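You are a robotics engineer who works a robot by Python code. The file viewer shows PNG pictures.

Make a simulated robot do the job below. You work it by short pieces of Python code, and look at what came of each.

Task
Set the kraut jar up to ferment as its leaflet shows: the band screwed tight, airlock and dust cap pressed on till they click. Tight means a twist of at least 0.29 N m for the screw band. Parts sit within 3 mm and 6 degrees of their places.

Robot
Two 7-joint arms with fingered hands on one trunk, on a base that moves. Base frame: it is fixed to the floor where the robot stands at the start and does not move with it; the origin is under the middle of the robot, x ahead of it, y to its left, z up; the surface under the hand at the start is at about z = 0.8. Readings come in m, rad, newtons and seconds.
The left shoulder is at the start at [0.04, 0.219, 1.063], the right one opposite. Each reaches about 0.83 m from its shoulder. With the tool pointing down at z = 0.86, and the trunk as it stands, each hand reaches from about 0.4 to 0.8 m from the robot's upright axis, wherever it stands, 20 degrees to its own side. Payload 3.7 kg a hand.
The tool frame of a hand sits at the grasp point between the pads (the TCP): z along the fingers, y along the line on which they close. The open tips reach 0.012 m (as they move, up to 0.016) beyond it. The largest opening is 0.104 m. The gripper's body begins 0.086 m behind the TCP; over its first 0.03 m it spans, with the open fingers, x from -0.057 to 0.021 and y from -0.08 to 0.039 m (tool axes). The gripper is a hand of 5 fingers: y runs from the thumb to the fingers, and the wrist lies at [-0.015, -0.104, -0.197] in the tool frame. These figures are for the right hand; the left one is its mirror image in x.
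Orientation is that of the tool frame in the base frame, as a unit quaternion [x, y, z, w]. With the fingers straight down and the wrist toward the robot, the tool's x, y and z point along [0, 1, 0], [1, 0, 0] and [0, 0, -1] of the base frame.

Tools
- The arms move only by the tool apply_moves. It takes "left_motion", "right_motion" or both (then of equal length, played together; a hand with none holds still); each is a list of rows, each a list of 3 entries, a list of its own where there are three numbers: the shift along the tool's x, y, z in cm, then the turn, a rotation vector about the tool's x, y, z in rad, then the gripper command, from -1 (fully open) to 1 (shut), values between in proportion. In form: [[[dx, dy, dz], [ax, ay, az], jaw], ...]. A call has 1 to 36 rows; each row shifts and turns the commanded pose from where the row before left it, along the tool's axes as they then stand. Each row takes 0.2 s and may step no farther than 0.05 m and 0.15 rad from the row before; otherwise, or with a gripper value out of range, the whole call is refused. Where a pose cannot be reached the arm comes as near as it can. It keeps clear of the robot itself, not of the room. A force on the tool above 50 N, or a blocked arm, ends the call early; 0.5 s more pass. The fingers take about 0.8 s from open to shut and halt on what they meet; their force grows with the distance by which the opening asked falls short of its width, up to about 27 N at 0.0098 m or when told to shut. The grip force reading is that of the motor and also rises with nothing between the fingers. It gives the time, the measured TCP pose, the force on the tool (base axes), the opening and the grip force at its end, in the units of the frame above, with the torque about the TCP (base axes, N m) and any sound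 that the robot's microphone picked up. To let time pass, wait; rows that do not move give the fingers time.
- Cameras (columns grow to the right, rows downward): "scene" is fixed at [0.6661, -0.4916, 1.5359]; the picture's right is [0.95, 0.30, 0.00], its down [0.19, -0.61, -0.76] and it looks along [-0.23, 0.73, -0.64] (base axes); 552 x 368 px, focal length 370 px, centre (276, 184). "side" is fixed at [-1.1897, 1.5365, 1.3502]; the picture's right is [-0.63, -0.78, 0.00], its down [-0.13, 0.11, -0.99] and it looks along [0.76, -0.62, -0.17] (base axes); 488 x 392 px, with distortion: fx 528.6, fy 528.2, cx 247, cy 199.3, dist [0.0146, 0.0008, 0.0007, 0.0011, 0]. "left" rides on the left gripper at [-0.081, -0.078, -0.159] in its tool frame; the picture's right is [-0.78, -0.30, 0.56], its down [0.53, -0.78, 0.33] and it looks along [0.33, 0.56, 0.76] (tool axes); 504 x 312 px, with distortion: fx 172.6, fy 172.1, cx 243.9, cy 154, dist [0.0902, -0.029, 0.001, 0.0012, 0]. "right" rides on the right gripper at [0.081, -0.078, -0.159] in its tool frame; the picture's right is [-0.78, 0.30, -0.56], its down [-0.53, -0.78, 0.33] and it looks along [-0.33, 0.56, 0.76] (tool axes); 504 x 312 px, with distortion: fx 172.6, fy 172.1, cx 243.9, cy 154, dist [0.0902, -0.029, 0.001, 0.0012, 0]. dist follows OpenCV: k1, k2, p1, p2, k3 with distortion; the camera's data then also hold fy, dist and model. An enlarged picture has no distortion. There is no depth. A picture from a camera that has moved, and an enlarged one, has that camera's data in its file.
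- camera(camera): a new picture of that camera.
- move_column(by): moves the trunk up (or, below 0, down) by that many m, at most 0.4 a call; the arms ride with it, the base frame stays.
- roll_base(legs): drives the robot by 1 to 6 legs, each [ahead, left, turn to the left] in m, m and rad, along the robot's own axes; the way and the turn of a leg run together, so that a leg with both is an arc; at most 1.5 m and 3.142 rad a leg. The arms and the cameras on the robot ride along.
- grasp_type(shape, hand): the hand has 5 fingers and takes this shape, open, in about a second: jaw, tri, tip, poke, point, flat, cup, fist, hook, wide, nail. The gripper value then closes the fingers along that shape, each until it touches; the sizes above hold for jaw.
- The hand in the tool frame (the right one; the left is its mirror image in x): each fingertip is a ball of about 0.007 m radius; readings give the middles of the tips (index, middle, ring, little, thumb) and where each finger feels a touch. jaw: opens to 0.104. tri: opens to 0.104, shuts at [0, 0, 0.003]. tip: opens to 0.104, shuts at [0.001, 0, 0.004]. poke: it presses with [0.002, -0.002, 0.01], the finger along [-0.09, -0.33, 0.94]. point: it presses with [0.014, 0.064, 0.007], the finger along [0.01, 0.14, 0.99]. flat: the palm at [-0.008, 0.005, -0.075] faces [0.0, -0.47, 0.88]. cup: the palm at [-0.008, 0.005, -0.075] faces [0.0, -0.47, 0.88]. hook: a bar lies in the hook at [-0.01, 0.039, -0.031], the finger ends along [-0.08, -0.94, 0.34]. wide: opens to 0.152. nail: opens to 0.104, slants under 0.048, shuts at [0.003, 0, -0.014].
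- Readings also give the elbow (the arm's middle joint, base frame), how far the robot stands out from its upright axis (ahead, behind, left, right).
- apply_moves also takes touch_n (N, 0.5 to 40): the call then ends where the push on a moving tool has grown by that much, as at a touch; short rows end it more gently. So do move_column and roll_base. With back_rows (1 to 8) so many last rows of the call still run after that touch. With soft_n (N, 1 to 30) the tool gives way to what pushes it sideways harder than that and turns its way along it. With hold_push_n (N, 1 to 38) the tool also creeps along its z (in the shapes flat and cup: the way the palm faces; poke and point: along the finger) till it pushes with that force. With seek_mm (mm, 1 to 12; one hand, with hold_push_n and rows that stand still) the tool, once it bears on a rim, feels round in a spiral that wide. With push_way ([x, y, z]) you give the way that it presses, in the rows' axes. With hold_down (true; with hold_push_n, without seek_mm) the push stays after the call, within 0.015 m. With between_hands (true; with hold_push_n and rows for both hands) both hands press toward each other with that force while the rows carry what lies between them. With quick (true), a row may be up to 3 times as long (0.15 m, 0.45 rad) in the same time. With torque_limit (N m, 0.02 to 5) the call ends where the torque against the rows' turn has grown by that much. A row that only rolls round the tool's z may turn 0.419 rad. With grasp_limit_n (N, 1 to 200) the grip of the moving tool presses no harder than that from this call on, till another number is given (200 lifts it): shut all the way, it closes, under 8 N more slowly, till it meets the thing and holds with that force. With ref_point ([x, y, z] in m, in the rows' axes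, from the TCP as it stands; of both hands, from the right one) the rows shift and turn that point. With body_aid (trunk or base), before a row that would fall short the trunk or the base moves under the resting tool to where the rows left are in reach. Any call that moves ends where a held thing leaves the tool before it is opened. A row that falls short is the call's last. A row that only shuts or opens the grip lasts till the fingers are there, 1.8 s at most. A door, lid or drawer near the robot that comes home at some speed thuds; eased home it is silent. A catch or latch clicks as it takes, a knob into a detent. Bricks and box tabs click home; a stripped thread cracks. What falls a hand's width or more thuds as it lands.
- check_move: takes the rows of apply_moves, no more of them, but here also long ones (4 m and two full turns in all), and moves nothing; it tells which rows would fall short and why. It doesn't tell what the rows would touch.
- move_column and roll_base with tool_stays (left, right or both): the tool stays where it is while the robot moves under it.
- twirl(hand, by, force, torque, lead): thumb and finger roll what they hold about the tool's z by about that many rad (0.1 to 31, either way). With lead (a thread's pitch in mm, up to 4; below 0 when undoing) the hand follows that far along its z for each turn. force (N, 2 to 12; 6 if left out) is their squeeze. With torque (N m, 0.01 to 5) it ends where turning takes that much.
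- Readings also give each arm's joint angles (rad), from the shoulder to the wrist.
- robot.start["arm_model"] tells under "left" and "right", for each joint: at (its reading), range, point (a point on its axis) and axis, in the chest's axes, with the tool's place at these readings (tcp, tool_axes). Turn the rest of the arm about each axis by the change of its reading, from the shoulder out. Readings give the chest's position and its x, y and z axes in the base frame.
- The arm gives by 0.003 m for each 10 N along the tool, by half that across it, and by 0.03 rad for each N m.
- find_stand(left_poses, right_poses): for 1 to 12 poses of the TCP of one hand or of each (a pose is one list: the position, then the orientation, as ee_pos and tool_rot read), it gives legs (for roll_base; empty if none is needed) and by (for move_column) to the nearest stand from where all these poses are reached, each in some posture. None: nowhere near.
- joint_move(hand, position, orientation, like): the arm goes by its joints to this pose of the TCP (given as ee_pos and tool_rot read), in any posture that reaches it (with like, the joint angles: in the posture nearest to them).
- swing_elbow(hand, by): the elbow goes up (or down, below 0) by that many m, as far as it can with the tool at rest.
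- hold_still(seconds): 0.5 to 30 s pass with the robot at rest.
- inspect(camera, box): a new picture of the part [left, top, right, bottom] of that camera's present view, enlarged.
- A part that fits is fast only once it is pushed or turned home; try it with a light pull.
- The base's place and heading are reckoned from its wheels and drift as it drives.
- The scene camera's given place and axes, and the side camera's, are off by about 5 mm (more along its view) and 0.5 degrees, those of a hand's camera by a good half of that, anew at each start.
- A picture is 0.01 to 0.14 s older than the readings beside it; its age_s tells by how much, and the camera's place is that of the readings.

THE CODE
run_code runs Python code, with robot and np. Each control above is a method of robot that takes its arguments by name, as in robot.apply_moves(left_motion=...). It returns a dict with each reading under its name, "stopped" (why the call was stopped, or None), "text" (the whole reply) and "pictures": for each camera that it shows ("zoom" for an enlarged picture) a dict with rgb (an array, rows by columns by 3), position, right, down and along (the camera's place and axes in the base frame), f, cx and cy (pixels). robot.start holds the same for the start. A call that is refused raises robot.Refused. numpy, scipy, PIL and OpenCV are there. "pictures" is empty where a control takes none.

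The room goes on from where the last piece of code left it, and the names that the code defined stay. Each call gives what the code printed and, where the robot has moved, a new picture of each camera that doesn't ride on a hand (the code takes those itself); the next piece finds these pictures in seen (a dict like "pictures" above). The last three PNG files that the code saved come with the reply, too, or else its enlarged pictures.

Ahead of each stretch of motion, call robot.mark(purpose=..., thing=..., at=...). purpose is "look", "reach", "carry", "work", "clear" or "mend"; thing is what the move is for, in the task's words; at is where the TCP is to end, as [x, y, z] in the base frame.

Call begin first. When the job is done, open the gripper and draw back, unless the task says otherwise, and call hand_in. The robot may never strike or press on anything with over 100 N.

Request:
begin()

```text
The code runs in /workdir/runs/start0.
time: 0.0
left_ee_pos: [0.2901, 0.4501, 1.1795]
left_tool_rot: [0.707, 0.707, -0.001, -0.001]
left_force: [0.3, 0.1, 0.2]
left_moment: [-0.01, -0.01, -0.01]
left_gripper_width: 0.1038
left_grip_force: 0.1
left_shape: jaw
left_fingertips: [[-0.0058, 0.0579, 0.0033], [0.0112, 0.0584, 0.0048], [0.0271, 0.0604, -0.0001], [0.0429, 0.0565, -0.0183], [-0.0002, -0.0589, 0.0021]]
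left_joint angles: [0.667, 2.009, 0.126, 1.744, 2.026, -1.63, 0.209]
left_elbow: [-0.0298, 0.5055, 1.1822]
right_ee_pos: [0.4208, 0.0652, 1.1302]
right_tool_rot: [0.707, 0.707, -0.001, 0.001]
right_force: [-0.4, 0.4, 0.0]
right_moment: [0.02, -0.01, -0.03]
right_gripper_width: 0.1035
right_grip_force: 0.1
right_shape: jaw
right_fingertips: [[0.006, 0.0579, 0.0034], [-0.0104, 0.0589, 0.0033], [-0.0279, 0.0584, -0.0002], [-0.0425, 0.0563, -0.0191], [0.0007, -0.0589, 0.0025]]
right_joint angles: [2.178, 0.106, -1.374, 1.532, -1.616, 1.761, -1.723]
right_elbow: [0.2974, -0.2332, 1.2466]
trunk travel left (down, up): [-0.3, 0.171]
robot x, y, heading: [0.001, 0.0025, -0.0]
stands out: [0.497, 0.399, 0.578, 0.291]
chest position: [-0.0008, 0.0036, 1.0625]
chest axes: [[1.0, 0.0, -0.0003], [0.0, 1.0, -0.0022], [0.0003, 0.0022, 1.0]]
at 0 s; pictures: scene, side
```

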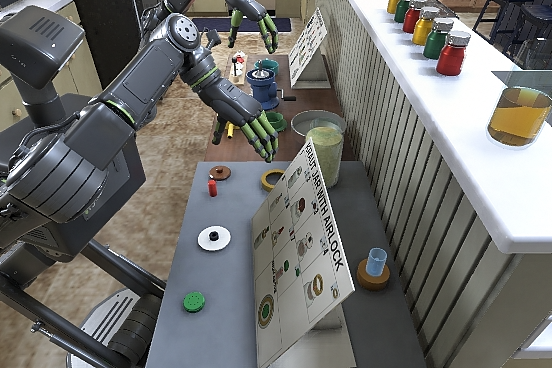

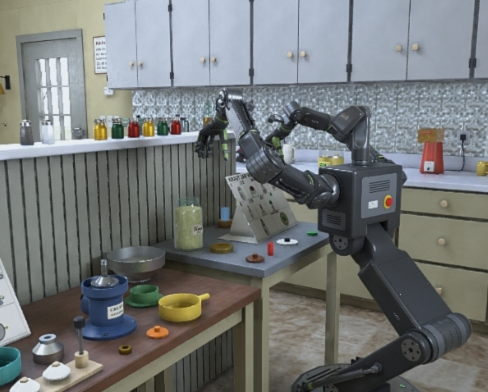

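```python
from PIL import Image
import cv2
def save(p,name,scale=1):
    im=Image.fromarray(p['rgb'])
    if scale!=1: im=im.resize((int(im.width*scale),int(im.height*scale)),Image.LANCZOS)
    im.save(name)
r=robot.camera(camera='right'); R0=r['pictures']['right']; save(R0,'r.png',2)
r=robot.camera(camera='left'); L0=r['pictures']['left']; save(L0,'l.png',2)
r=robot.inspect(camera='scene',box=[230,130,380,368]); save(r['pictures']['zoom'],'z.png')
print(r['text'])
print({k:v for k,v in r['pictures']['zoom'].items() if k!='rgb'}, r['pictures']['zoom']['rgb'].shape)
print({k:v for k,v in R0.items() if k!='rgb'})
print(robot.start.keys())
print(robot.start['arm_model'])
```

```text
1.55 times; it has an f, cx and cy of its own
{'position': array([ 0.6661, -0.4916,  1.5359]), 'right': array([0.9538, 0.3003, 0.    ]), 'down': array([ 0.1935, -0.6145, -0.7648]), 'along': array([-0.2297,  0.7295, -0.6442]), 'f': 572.6, 'cx': 231.2, 'cy': 83.5, 'age_s': 0.097} (368, 552, 3)
{'position': array([0.3418, 0.146 , 1.2893]), 'right': array([ 0.2959, -0.7757,  0.5575]), 'down': array([-0.7773, -0.5348, -0.3317]), 'along': array([ 0.5554, -0.3352, -0.7611]), 'f': 172.6, 'cx': 243.9, 'cy': 154.0, 'fy': 172.1, 'dist': array([ 0.0902, -0.029 ,  0.001 ,  0.0012,  0.    ]), 'model': 'radial', 'age_s': 0.027}
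dict_keys(['stopped', 'text', 'time', 'left_ee_pos', 'left_tool_rot', 'left_force', 'left_moment', 'left_gripper_width', 'left_grip_force', 'left_shape', 'left_fingertips', 'left_joint angles', 'left_elbow', 'right_ee_pos', 'right_tool_rot', 'right_force', 'right_moment', 'right_gripper_width', 'right_grip_force', 'right_shape', 'right_fingertips', 'right_joint angles', 'right_elbow', 'trunk travel left (down, up)', 'robot x, y, heading', 'stands out', 'chest position', 'chest axes', 'pictures', 'arm_model'])
{'left': {'at': [0.66724, 2.00818, 0.12549, 1.74358, 2.02633, -1.63084, 0.20892], 'range': [[-1.15192, 2.96706], [-0.40143, 2.56563], [-2.56563, 2.56563], [0.03491, 2.51327], [-2.86234, 2.86234], [-2.00713, 2.00713], [-3.00197, 3.00197]], 'point': [[0.0397, 0.1482, 0.0009], [0.0397, 0.2168, 0.0011], [0.0148, 0.3029, 0.0329], [-0.0293, 0.5028, 0.1213], [0.0377, 0.5008, 0.1898], [0.1857, 0.4591, 0.3163], [0.2188, 0.4592, 0.2724]], 'axis': [[0.0, -1.0, -0.0022], [0.7854, -0.0014, 0.619], [0.2622, -0.9051, -0.3347], [0.6547, 0.4217, -0.6274], [-0.7435, 0.2095, -0.6351], [-0.1656, -0.9778, -0.1287], [-0.6021, -0.0031, 0.7984]], 'slides': [False, False, False, False, False, False, False], 'tcp': [0.2902, 0.4448, 0.119], 'tool_axes': [[0.0, 1.0, 0.0039], [1.0, 0.0, 0.0003], [0.0003, 0.0039, -1.0]]}, 'right': {'at': [2.17887, 0.10612, -1.3741, 1.53327, -1.616, 1.76104, -1.72177], 'range': [[-1.15192, 2.96706], [-0.40143, 2.56563], [-2.56563, 2.56563], [0.03491, 2.51327], [-2.86234, 2.86234], [-2.00713, 2.00713], [-3.00197, 3.00197]], 'point': [[0.0397, -0.153, 0.0003], [0.0397, -0.2215, 0.0001], [0.1174, -0.2317, 0.0542], [0.298, -0.2361, 0.1847], [0.3148, -0.1481, 0.2187], [0.3156, 0.0451, 0.2671], [0.3487, 0.0452, 0.2232]], 'axis': [[0.0, -1.0, -0.0022], [0.5715, 0.0018,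 -0.8206], [0.8159, -0.1073, 0.5681], [-0.5775, -0.1962, 0.7925], [0.0042, 0.97, 0.2432], [-0.7895, 0.1525, -0.5945], [0.6019, 0.0027, -0.7986]], 'slides': [False, False, False, False, False, False, False], 'tcp': [0.4201, 0.0607, 0.07], 'tool_axes': [[0.0, 1.0, 0.0034], [1.0, 0.0, 0.0001], [0.0001, 0.0034, -1.0]]}}
at 0 s; pictures: r.png, l.png, z.png
```

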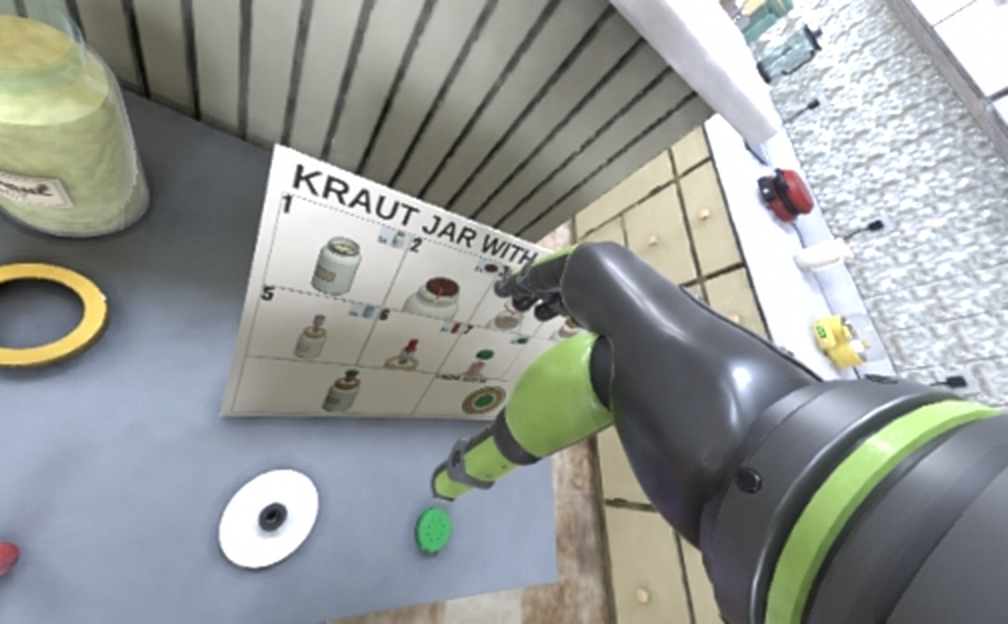

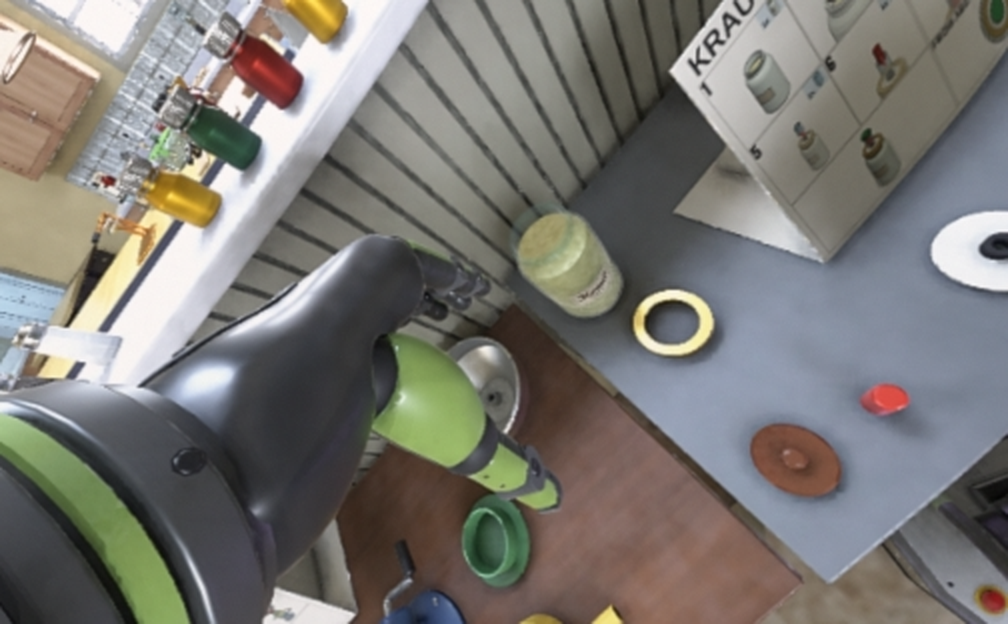

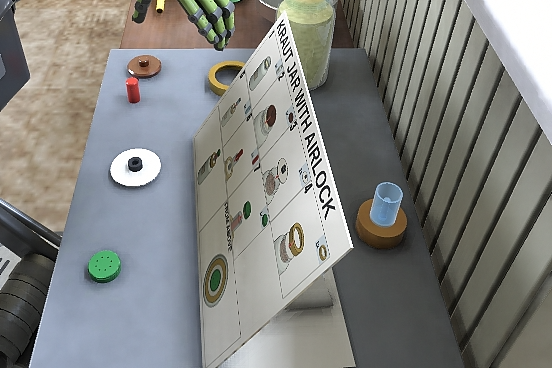

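```python
def insp(cam,box,name=None,scale=2):
    r=robot.inspect(camera=cam,box=box); p=r['pictures']['zoom']
    if name: save(p,name,scale)
    return p
a=insp('right',[130,90,220,165],'a.png')
b=insp('right',[200,110,290,185],'b.png')
c=insp('right',[130,140,260,215],'c.png')
print(a['rgb'].shape)
```

```text
(313, 504, 3)
at 0 s; pictures: a.png, b.png, c.png
```

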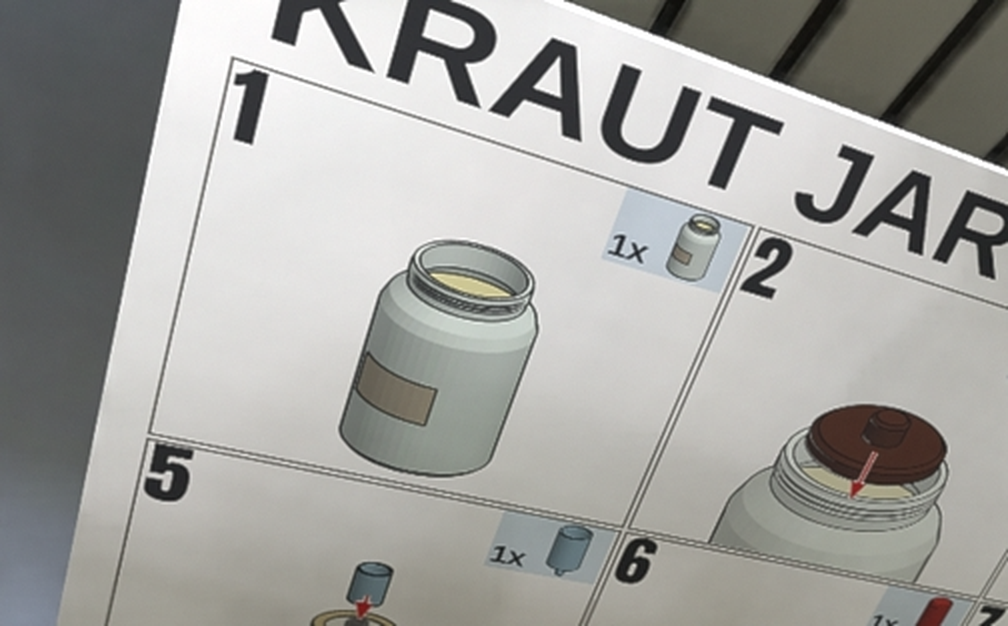

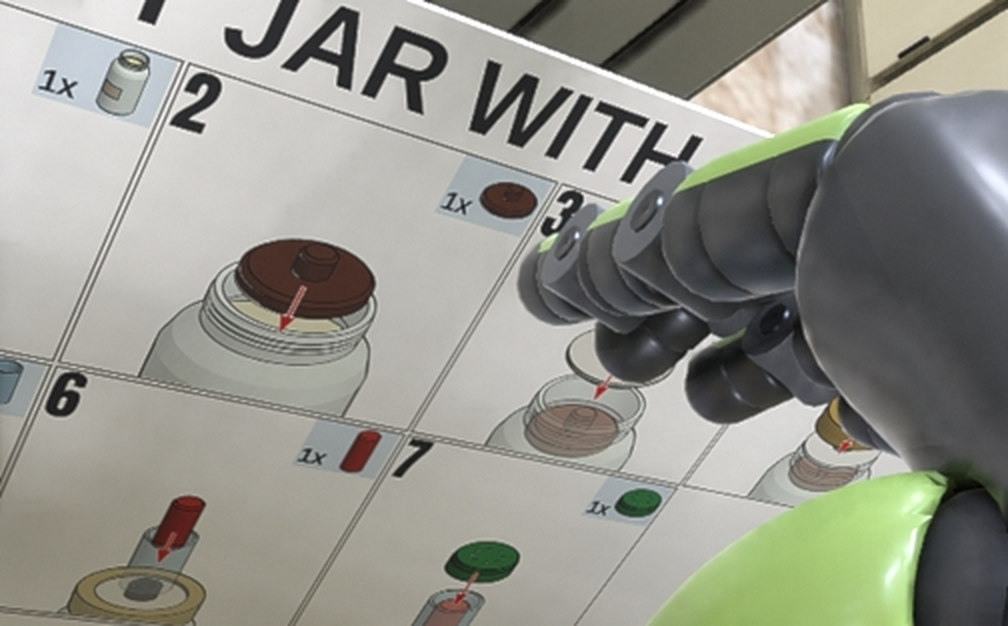

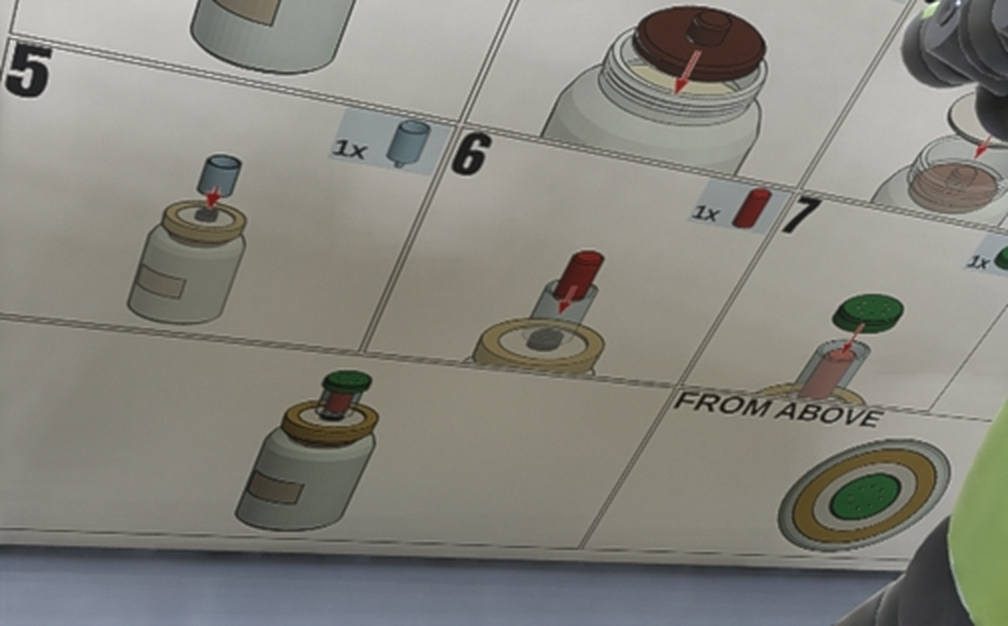

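```python
a=insp('scene',[250,140,342,201],'a.png')
b=insp('scene',[250,195,342,256],'b.png')
c=insp('scene',[250,250,352,318],'c.png')
```

```text
at 0 s; pictures: a.png, b.png, c.png
```

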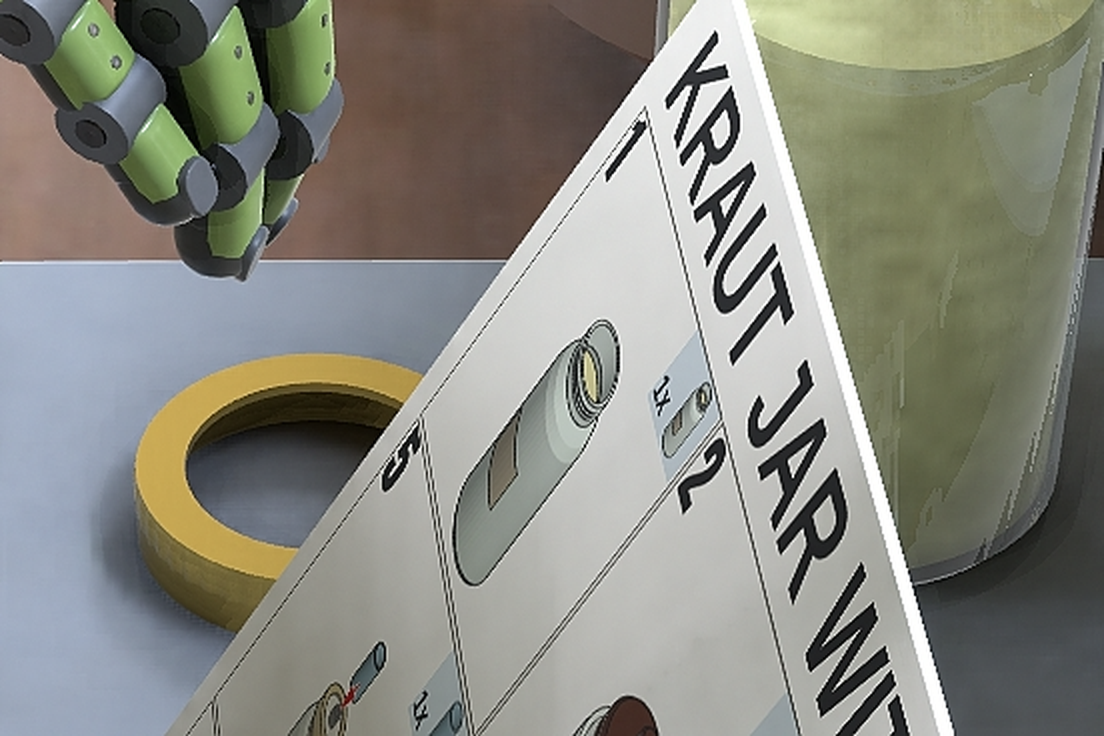

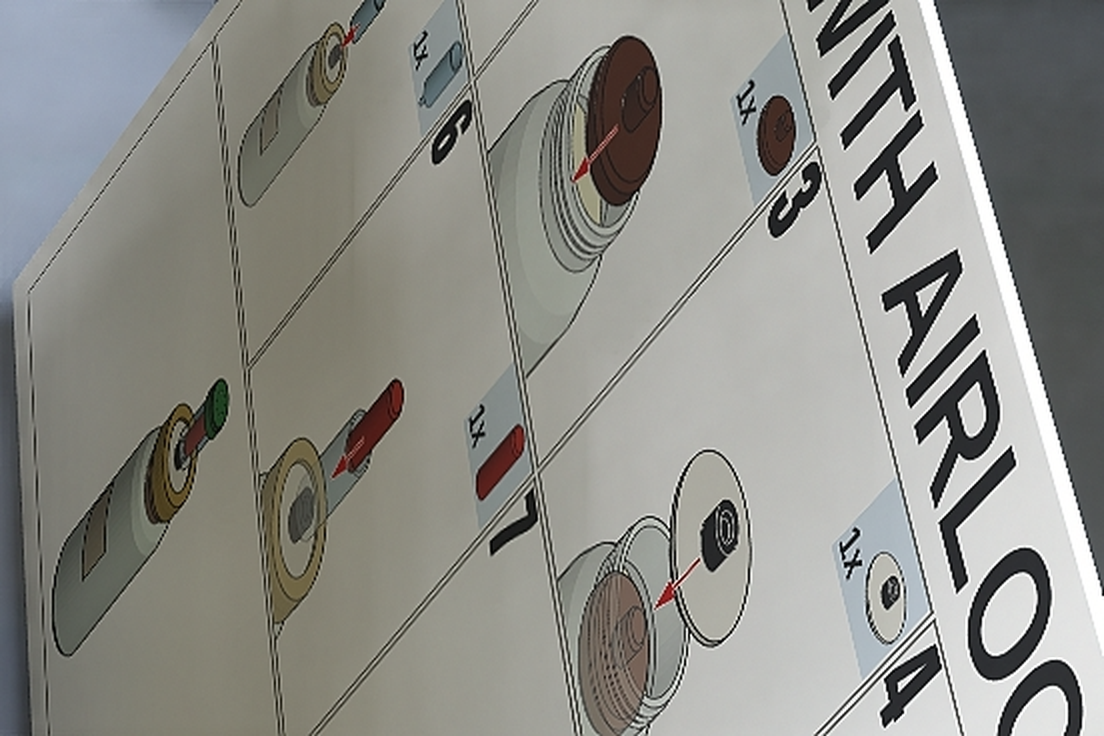

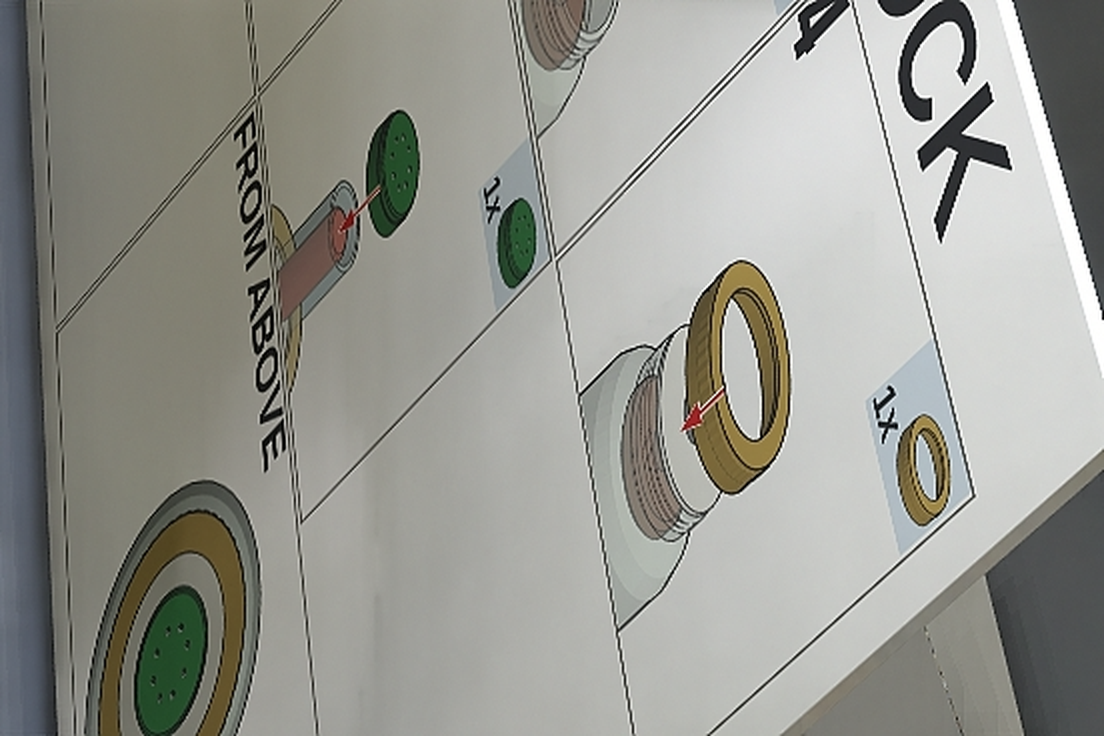

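```python
Z={}
Z['s_wr']=insp('scene',[175,152,267,213],'a.png')
Z['s_lid']=insp('scene',[170,208,262,269],'b.png')
Z['s_cap']=insp('scene',[150,270,242,331],'c.png')
```

```text
at 0 s; pictures: a.png, b.png, c.png
```

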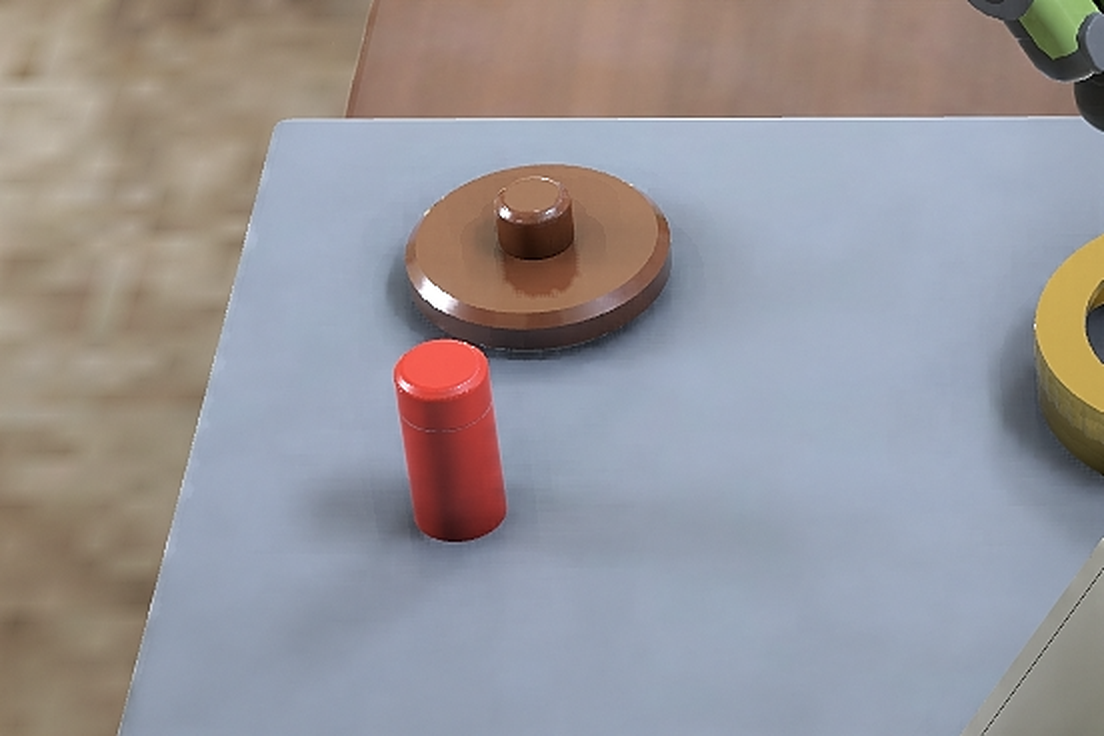

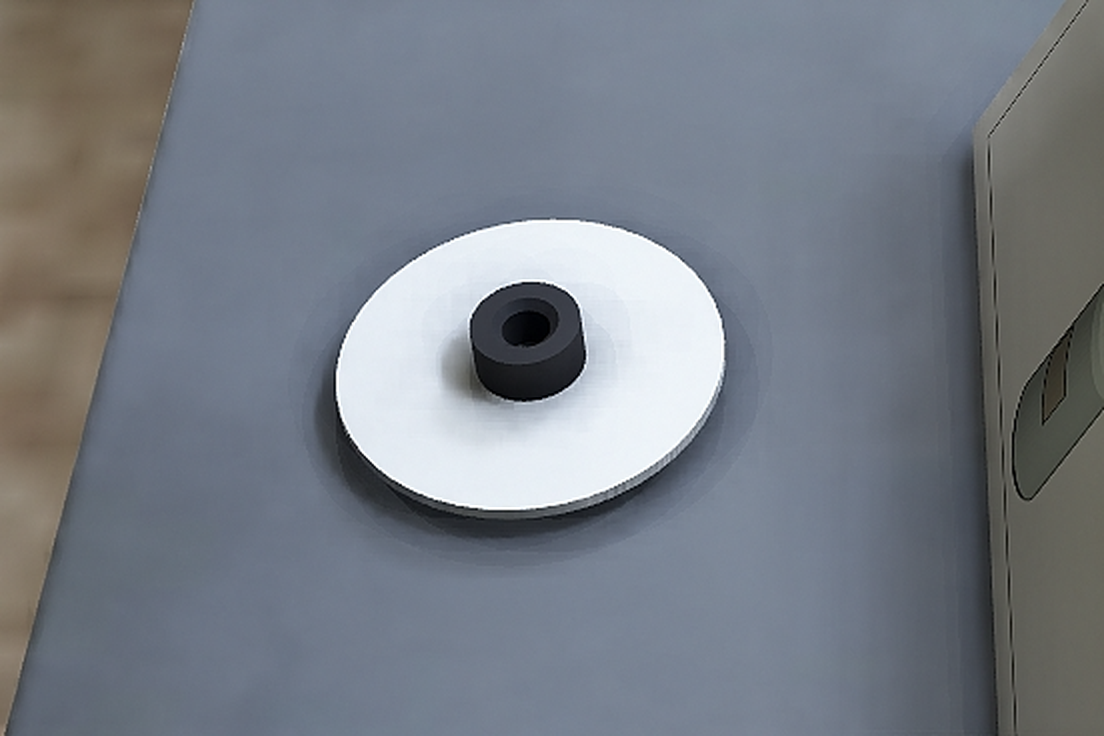

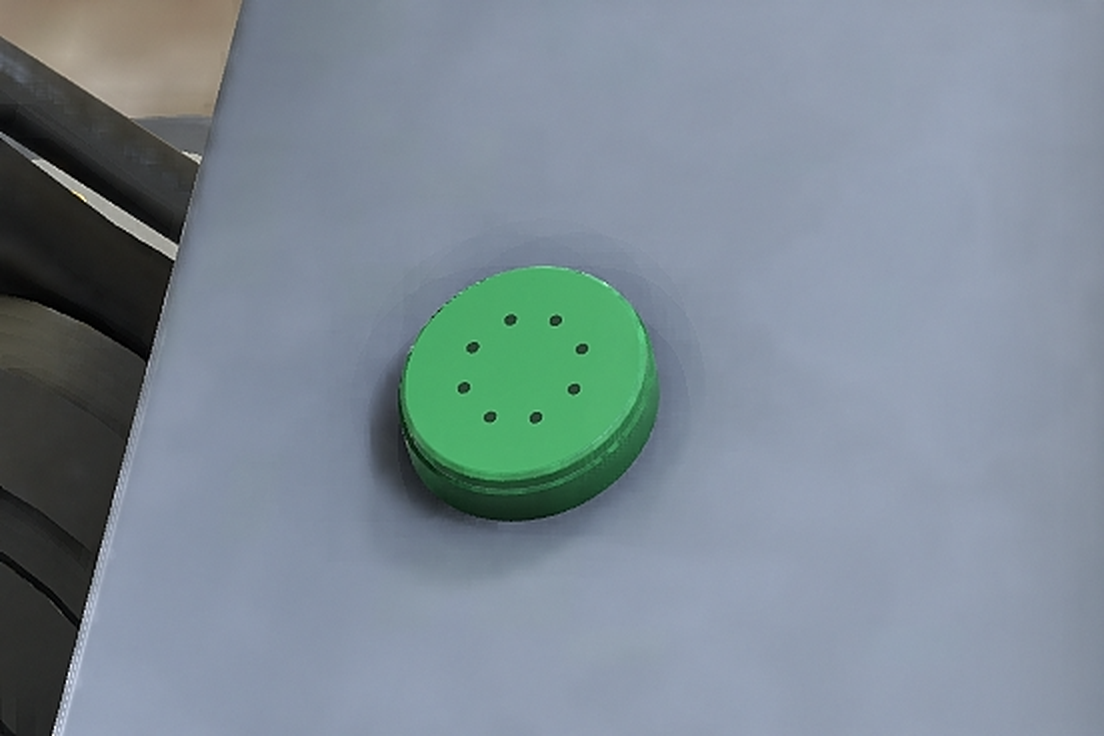

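```python
Z['s_air']=insp('scene',[328,238,420,299],'a.png')
Z['s_jar']=insp('scene',[265,115,385,195],'b.png')
Z['d_all']=insp('side',[165,180,335,290],'c.png')
```

```text
at 0 s; pictures: a.png, b.png, c.png
```

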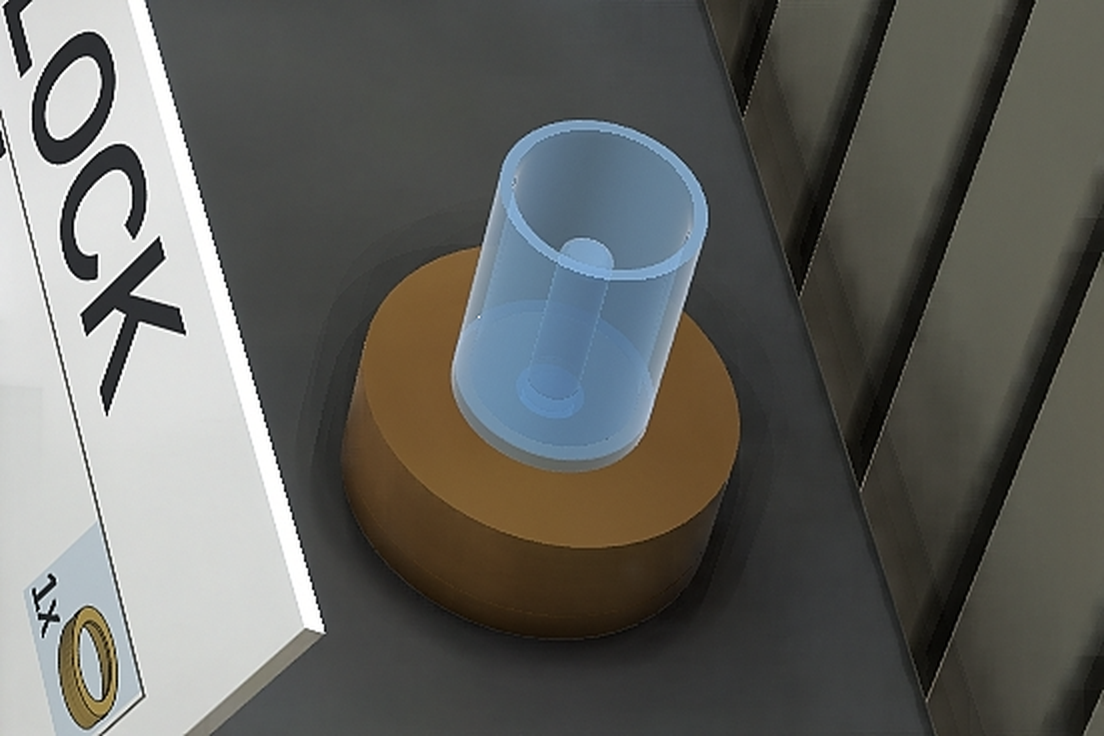

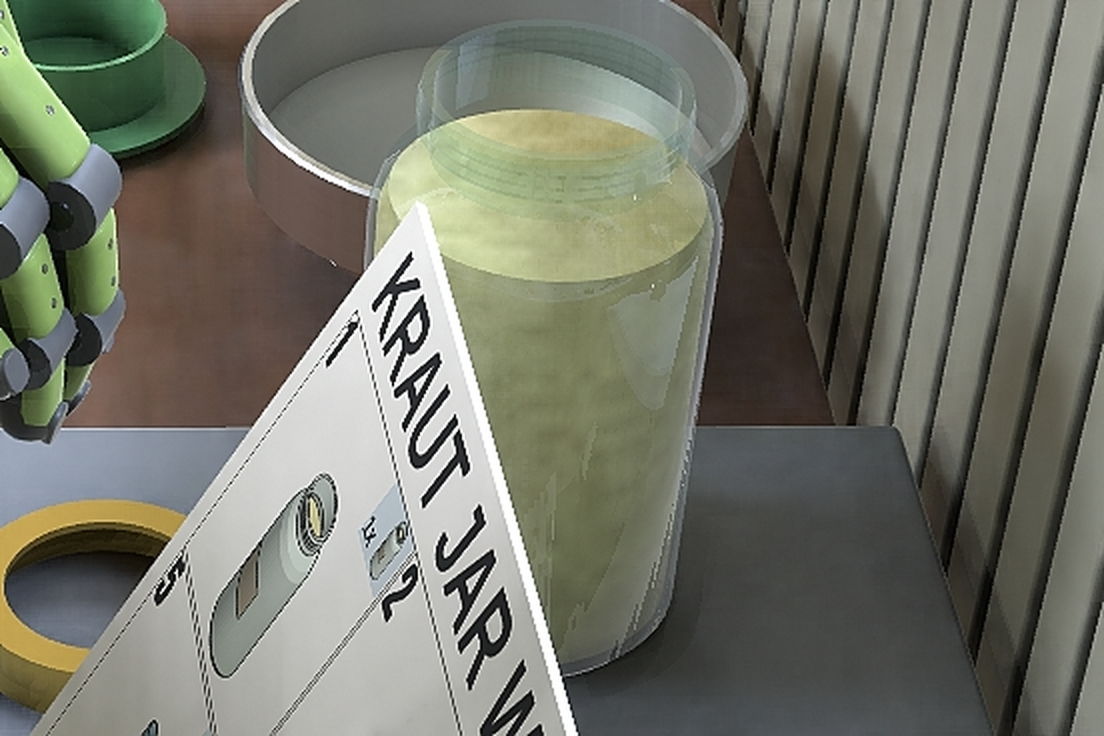

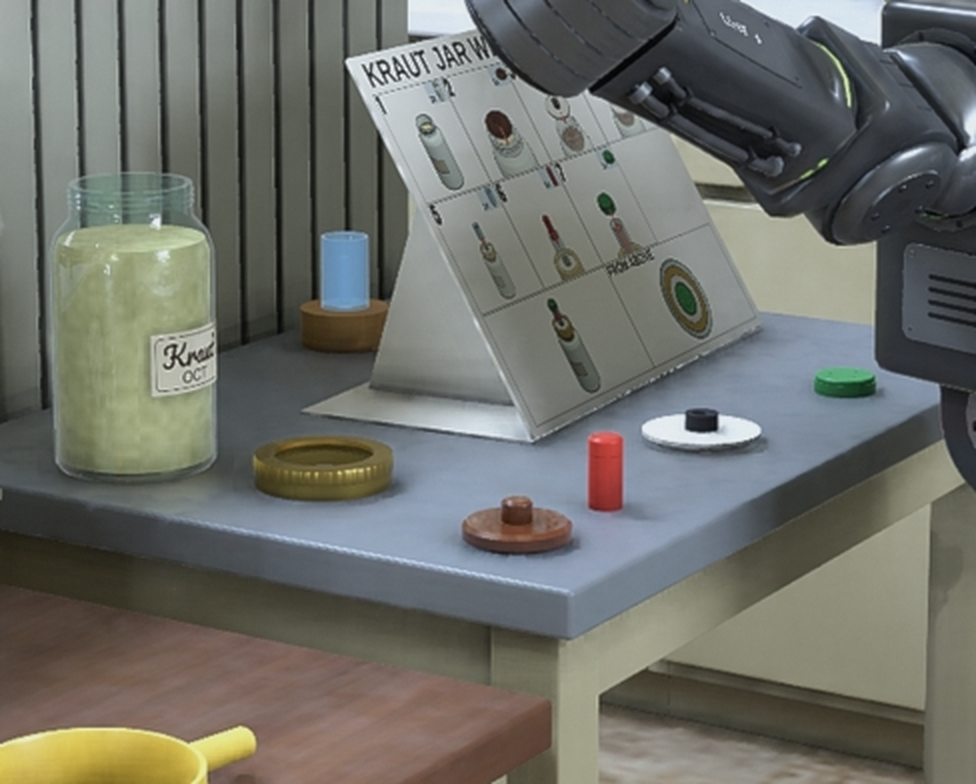

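```python
Z['d_jar']=insp('side',[160,198,241,270],'a.png')
Z['d_wr']=insp('side',[235,225,316,285],'b.png')
Z['d_air']=insp('side',[205,195,286,260],'c.png')
```

```text
at 0 s; pictures: a.png, b.png, c.png
```

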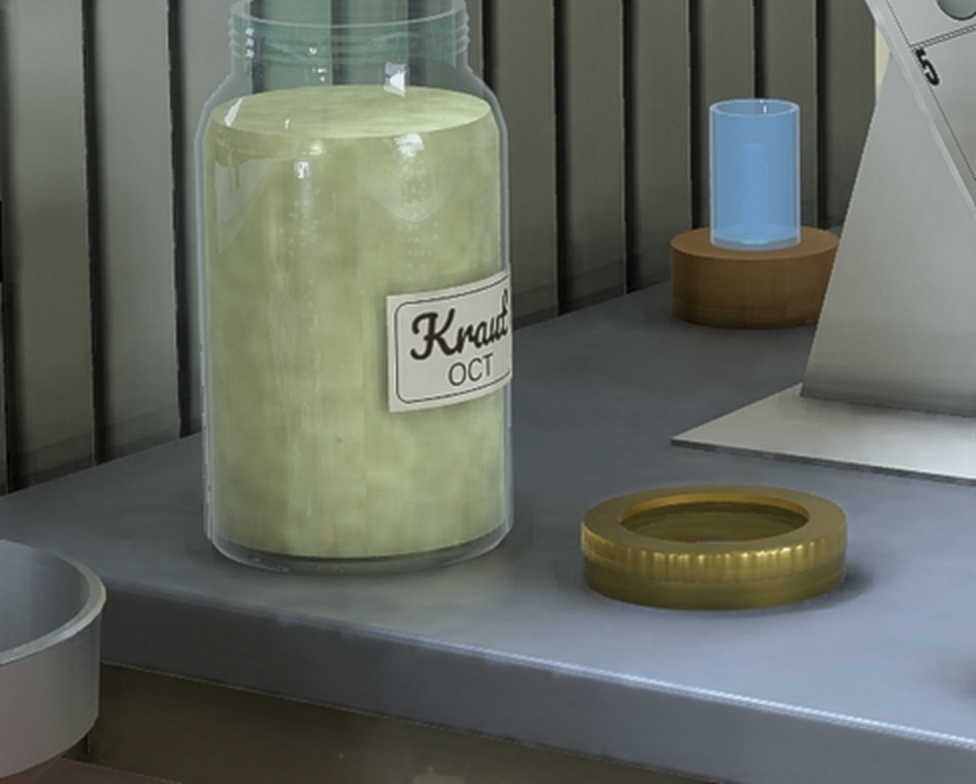

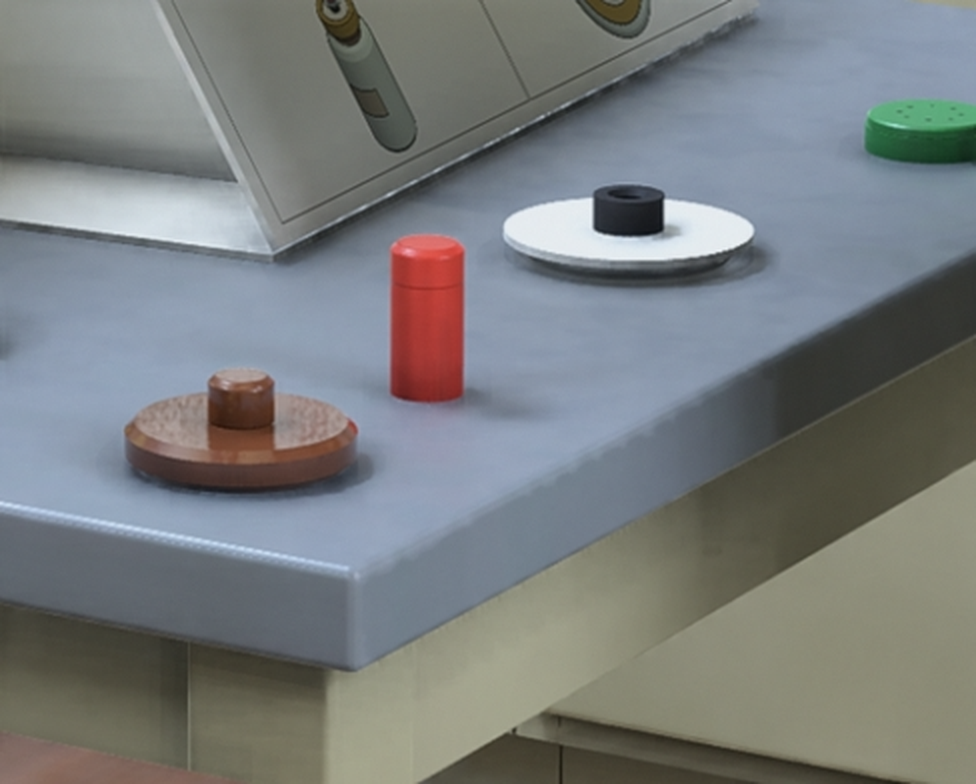

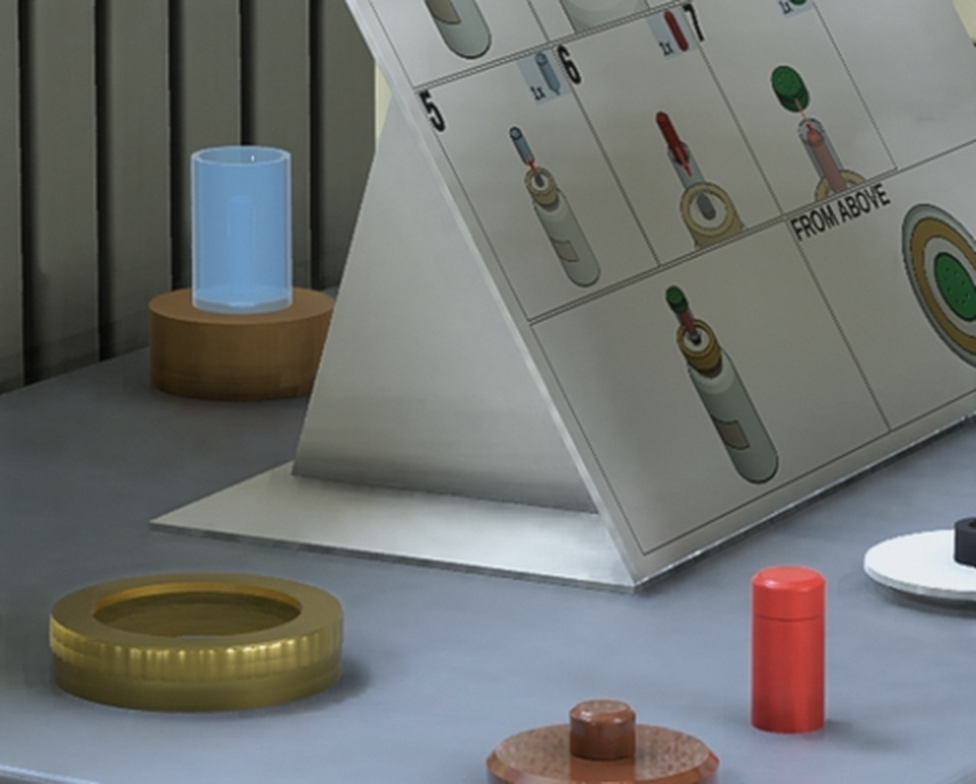

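```python
Z['l_jar']=insp('left',[245,95,335,165],'a.png')
Z['l_band']=insp('left',[295,135,379,187],'b.png')
Z['l_wr']=insp('left',[365,180,465,255],'c.png')
```

```text
at 0 s; pictures: a.png, b.png, c.png
```

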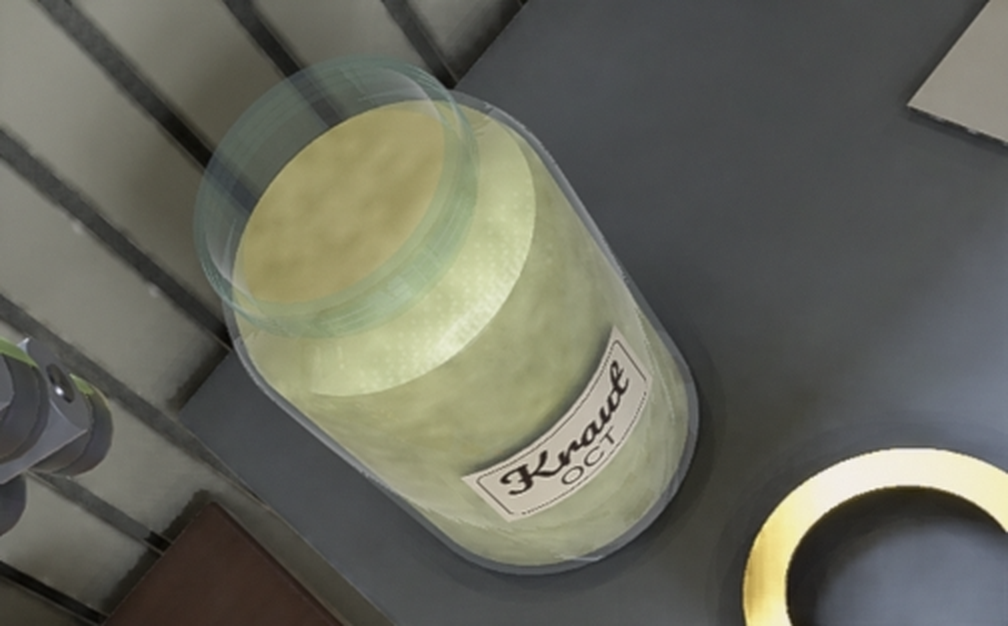

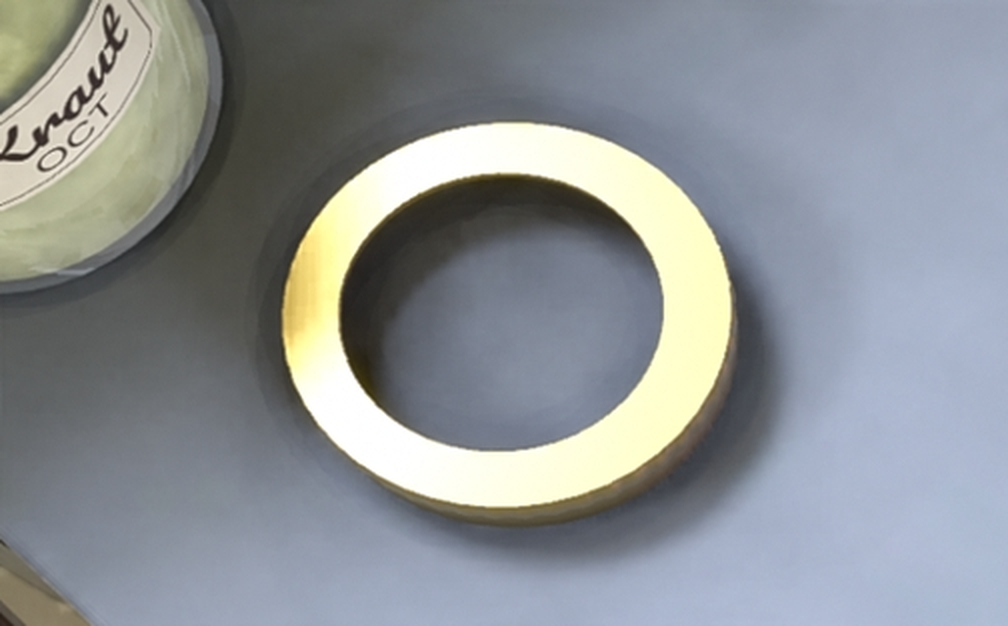

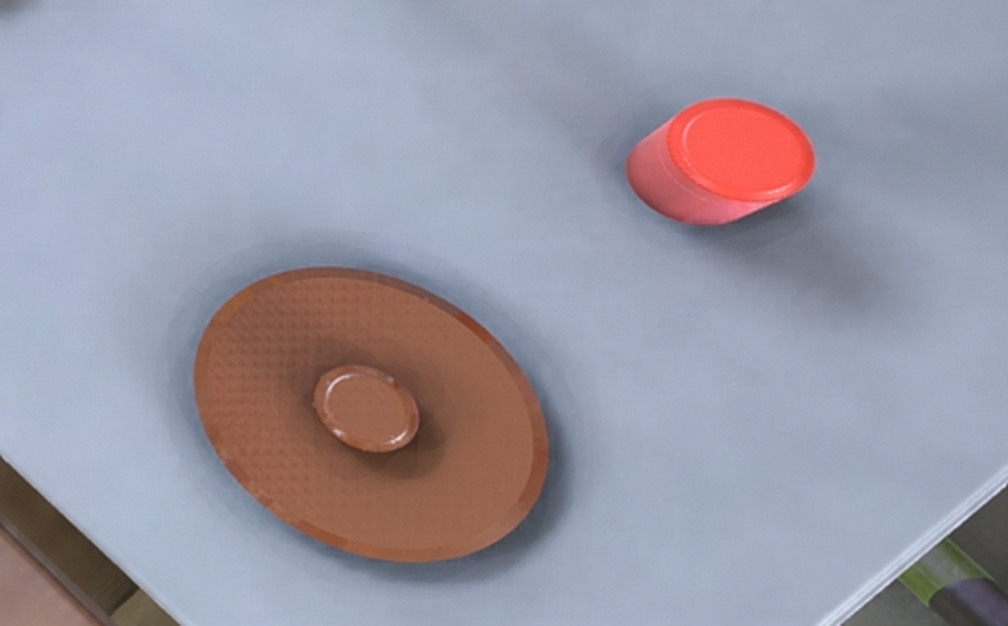

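```python
Z['r_lid']=insp('right',[90,230,180,290],'a.png')
Z['r_cap']=insp('right',[175,240,259,292],'b.png')
Z['r_jar']=insp('right',[0,0,130,190],'c.png')
```

```text
at 0 s; pictures: a.png, b.png, c.png
```

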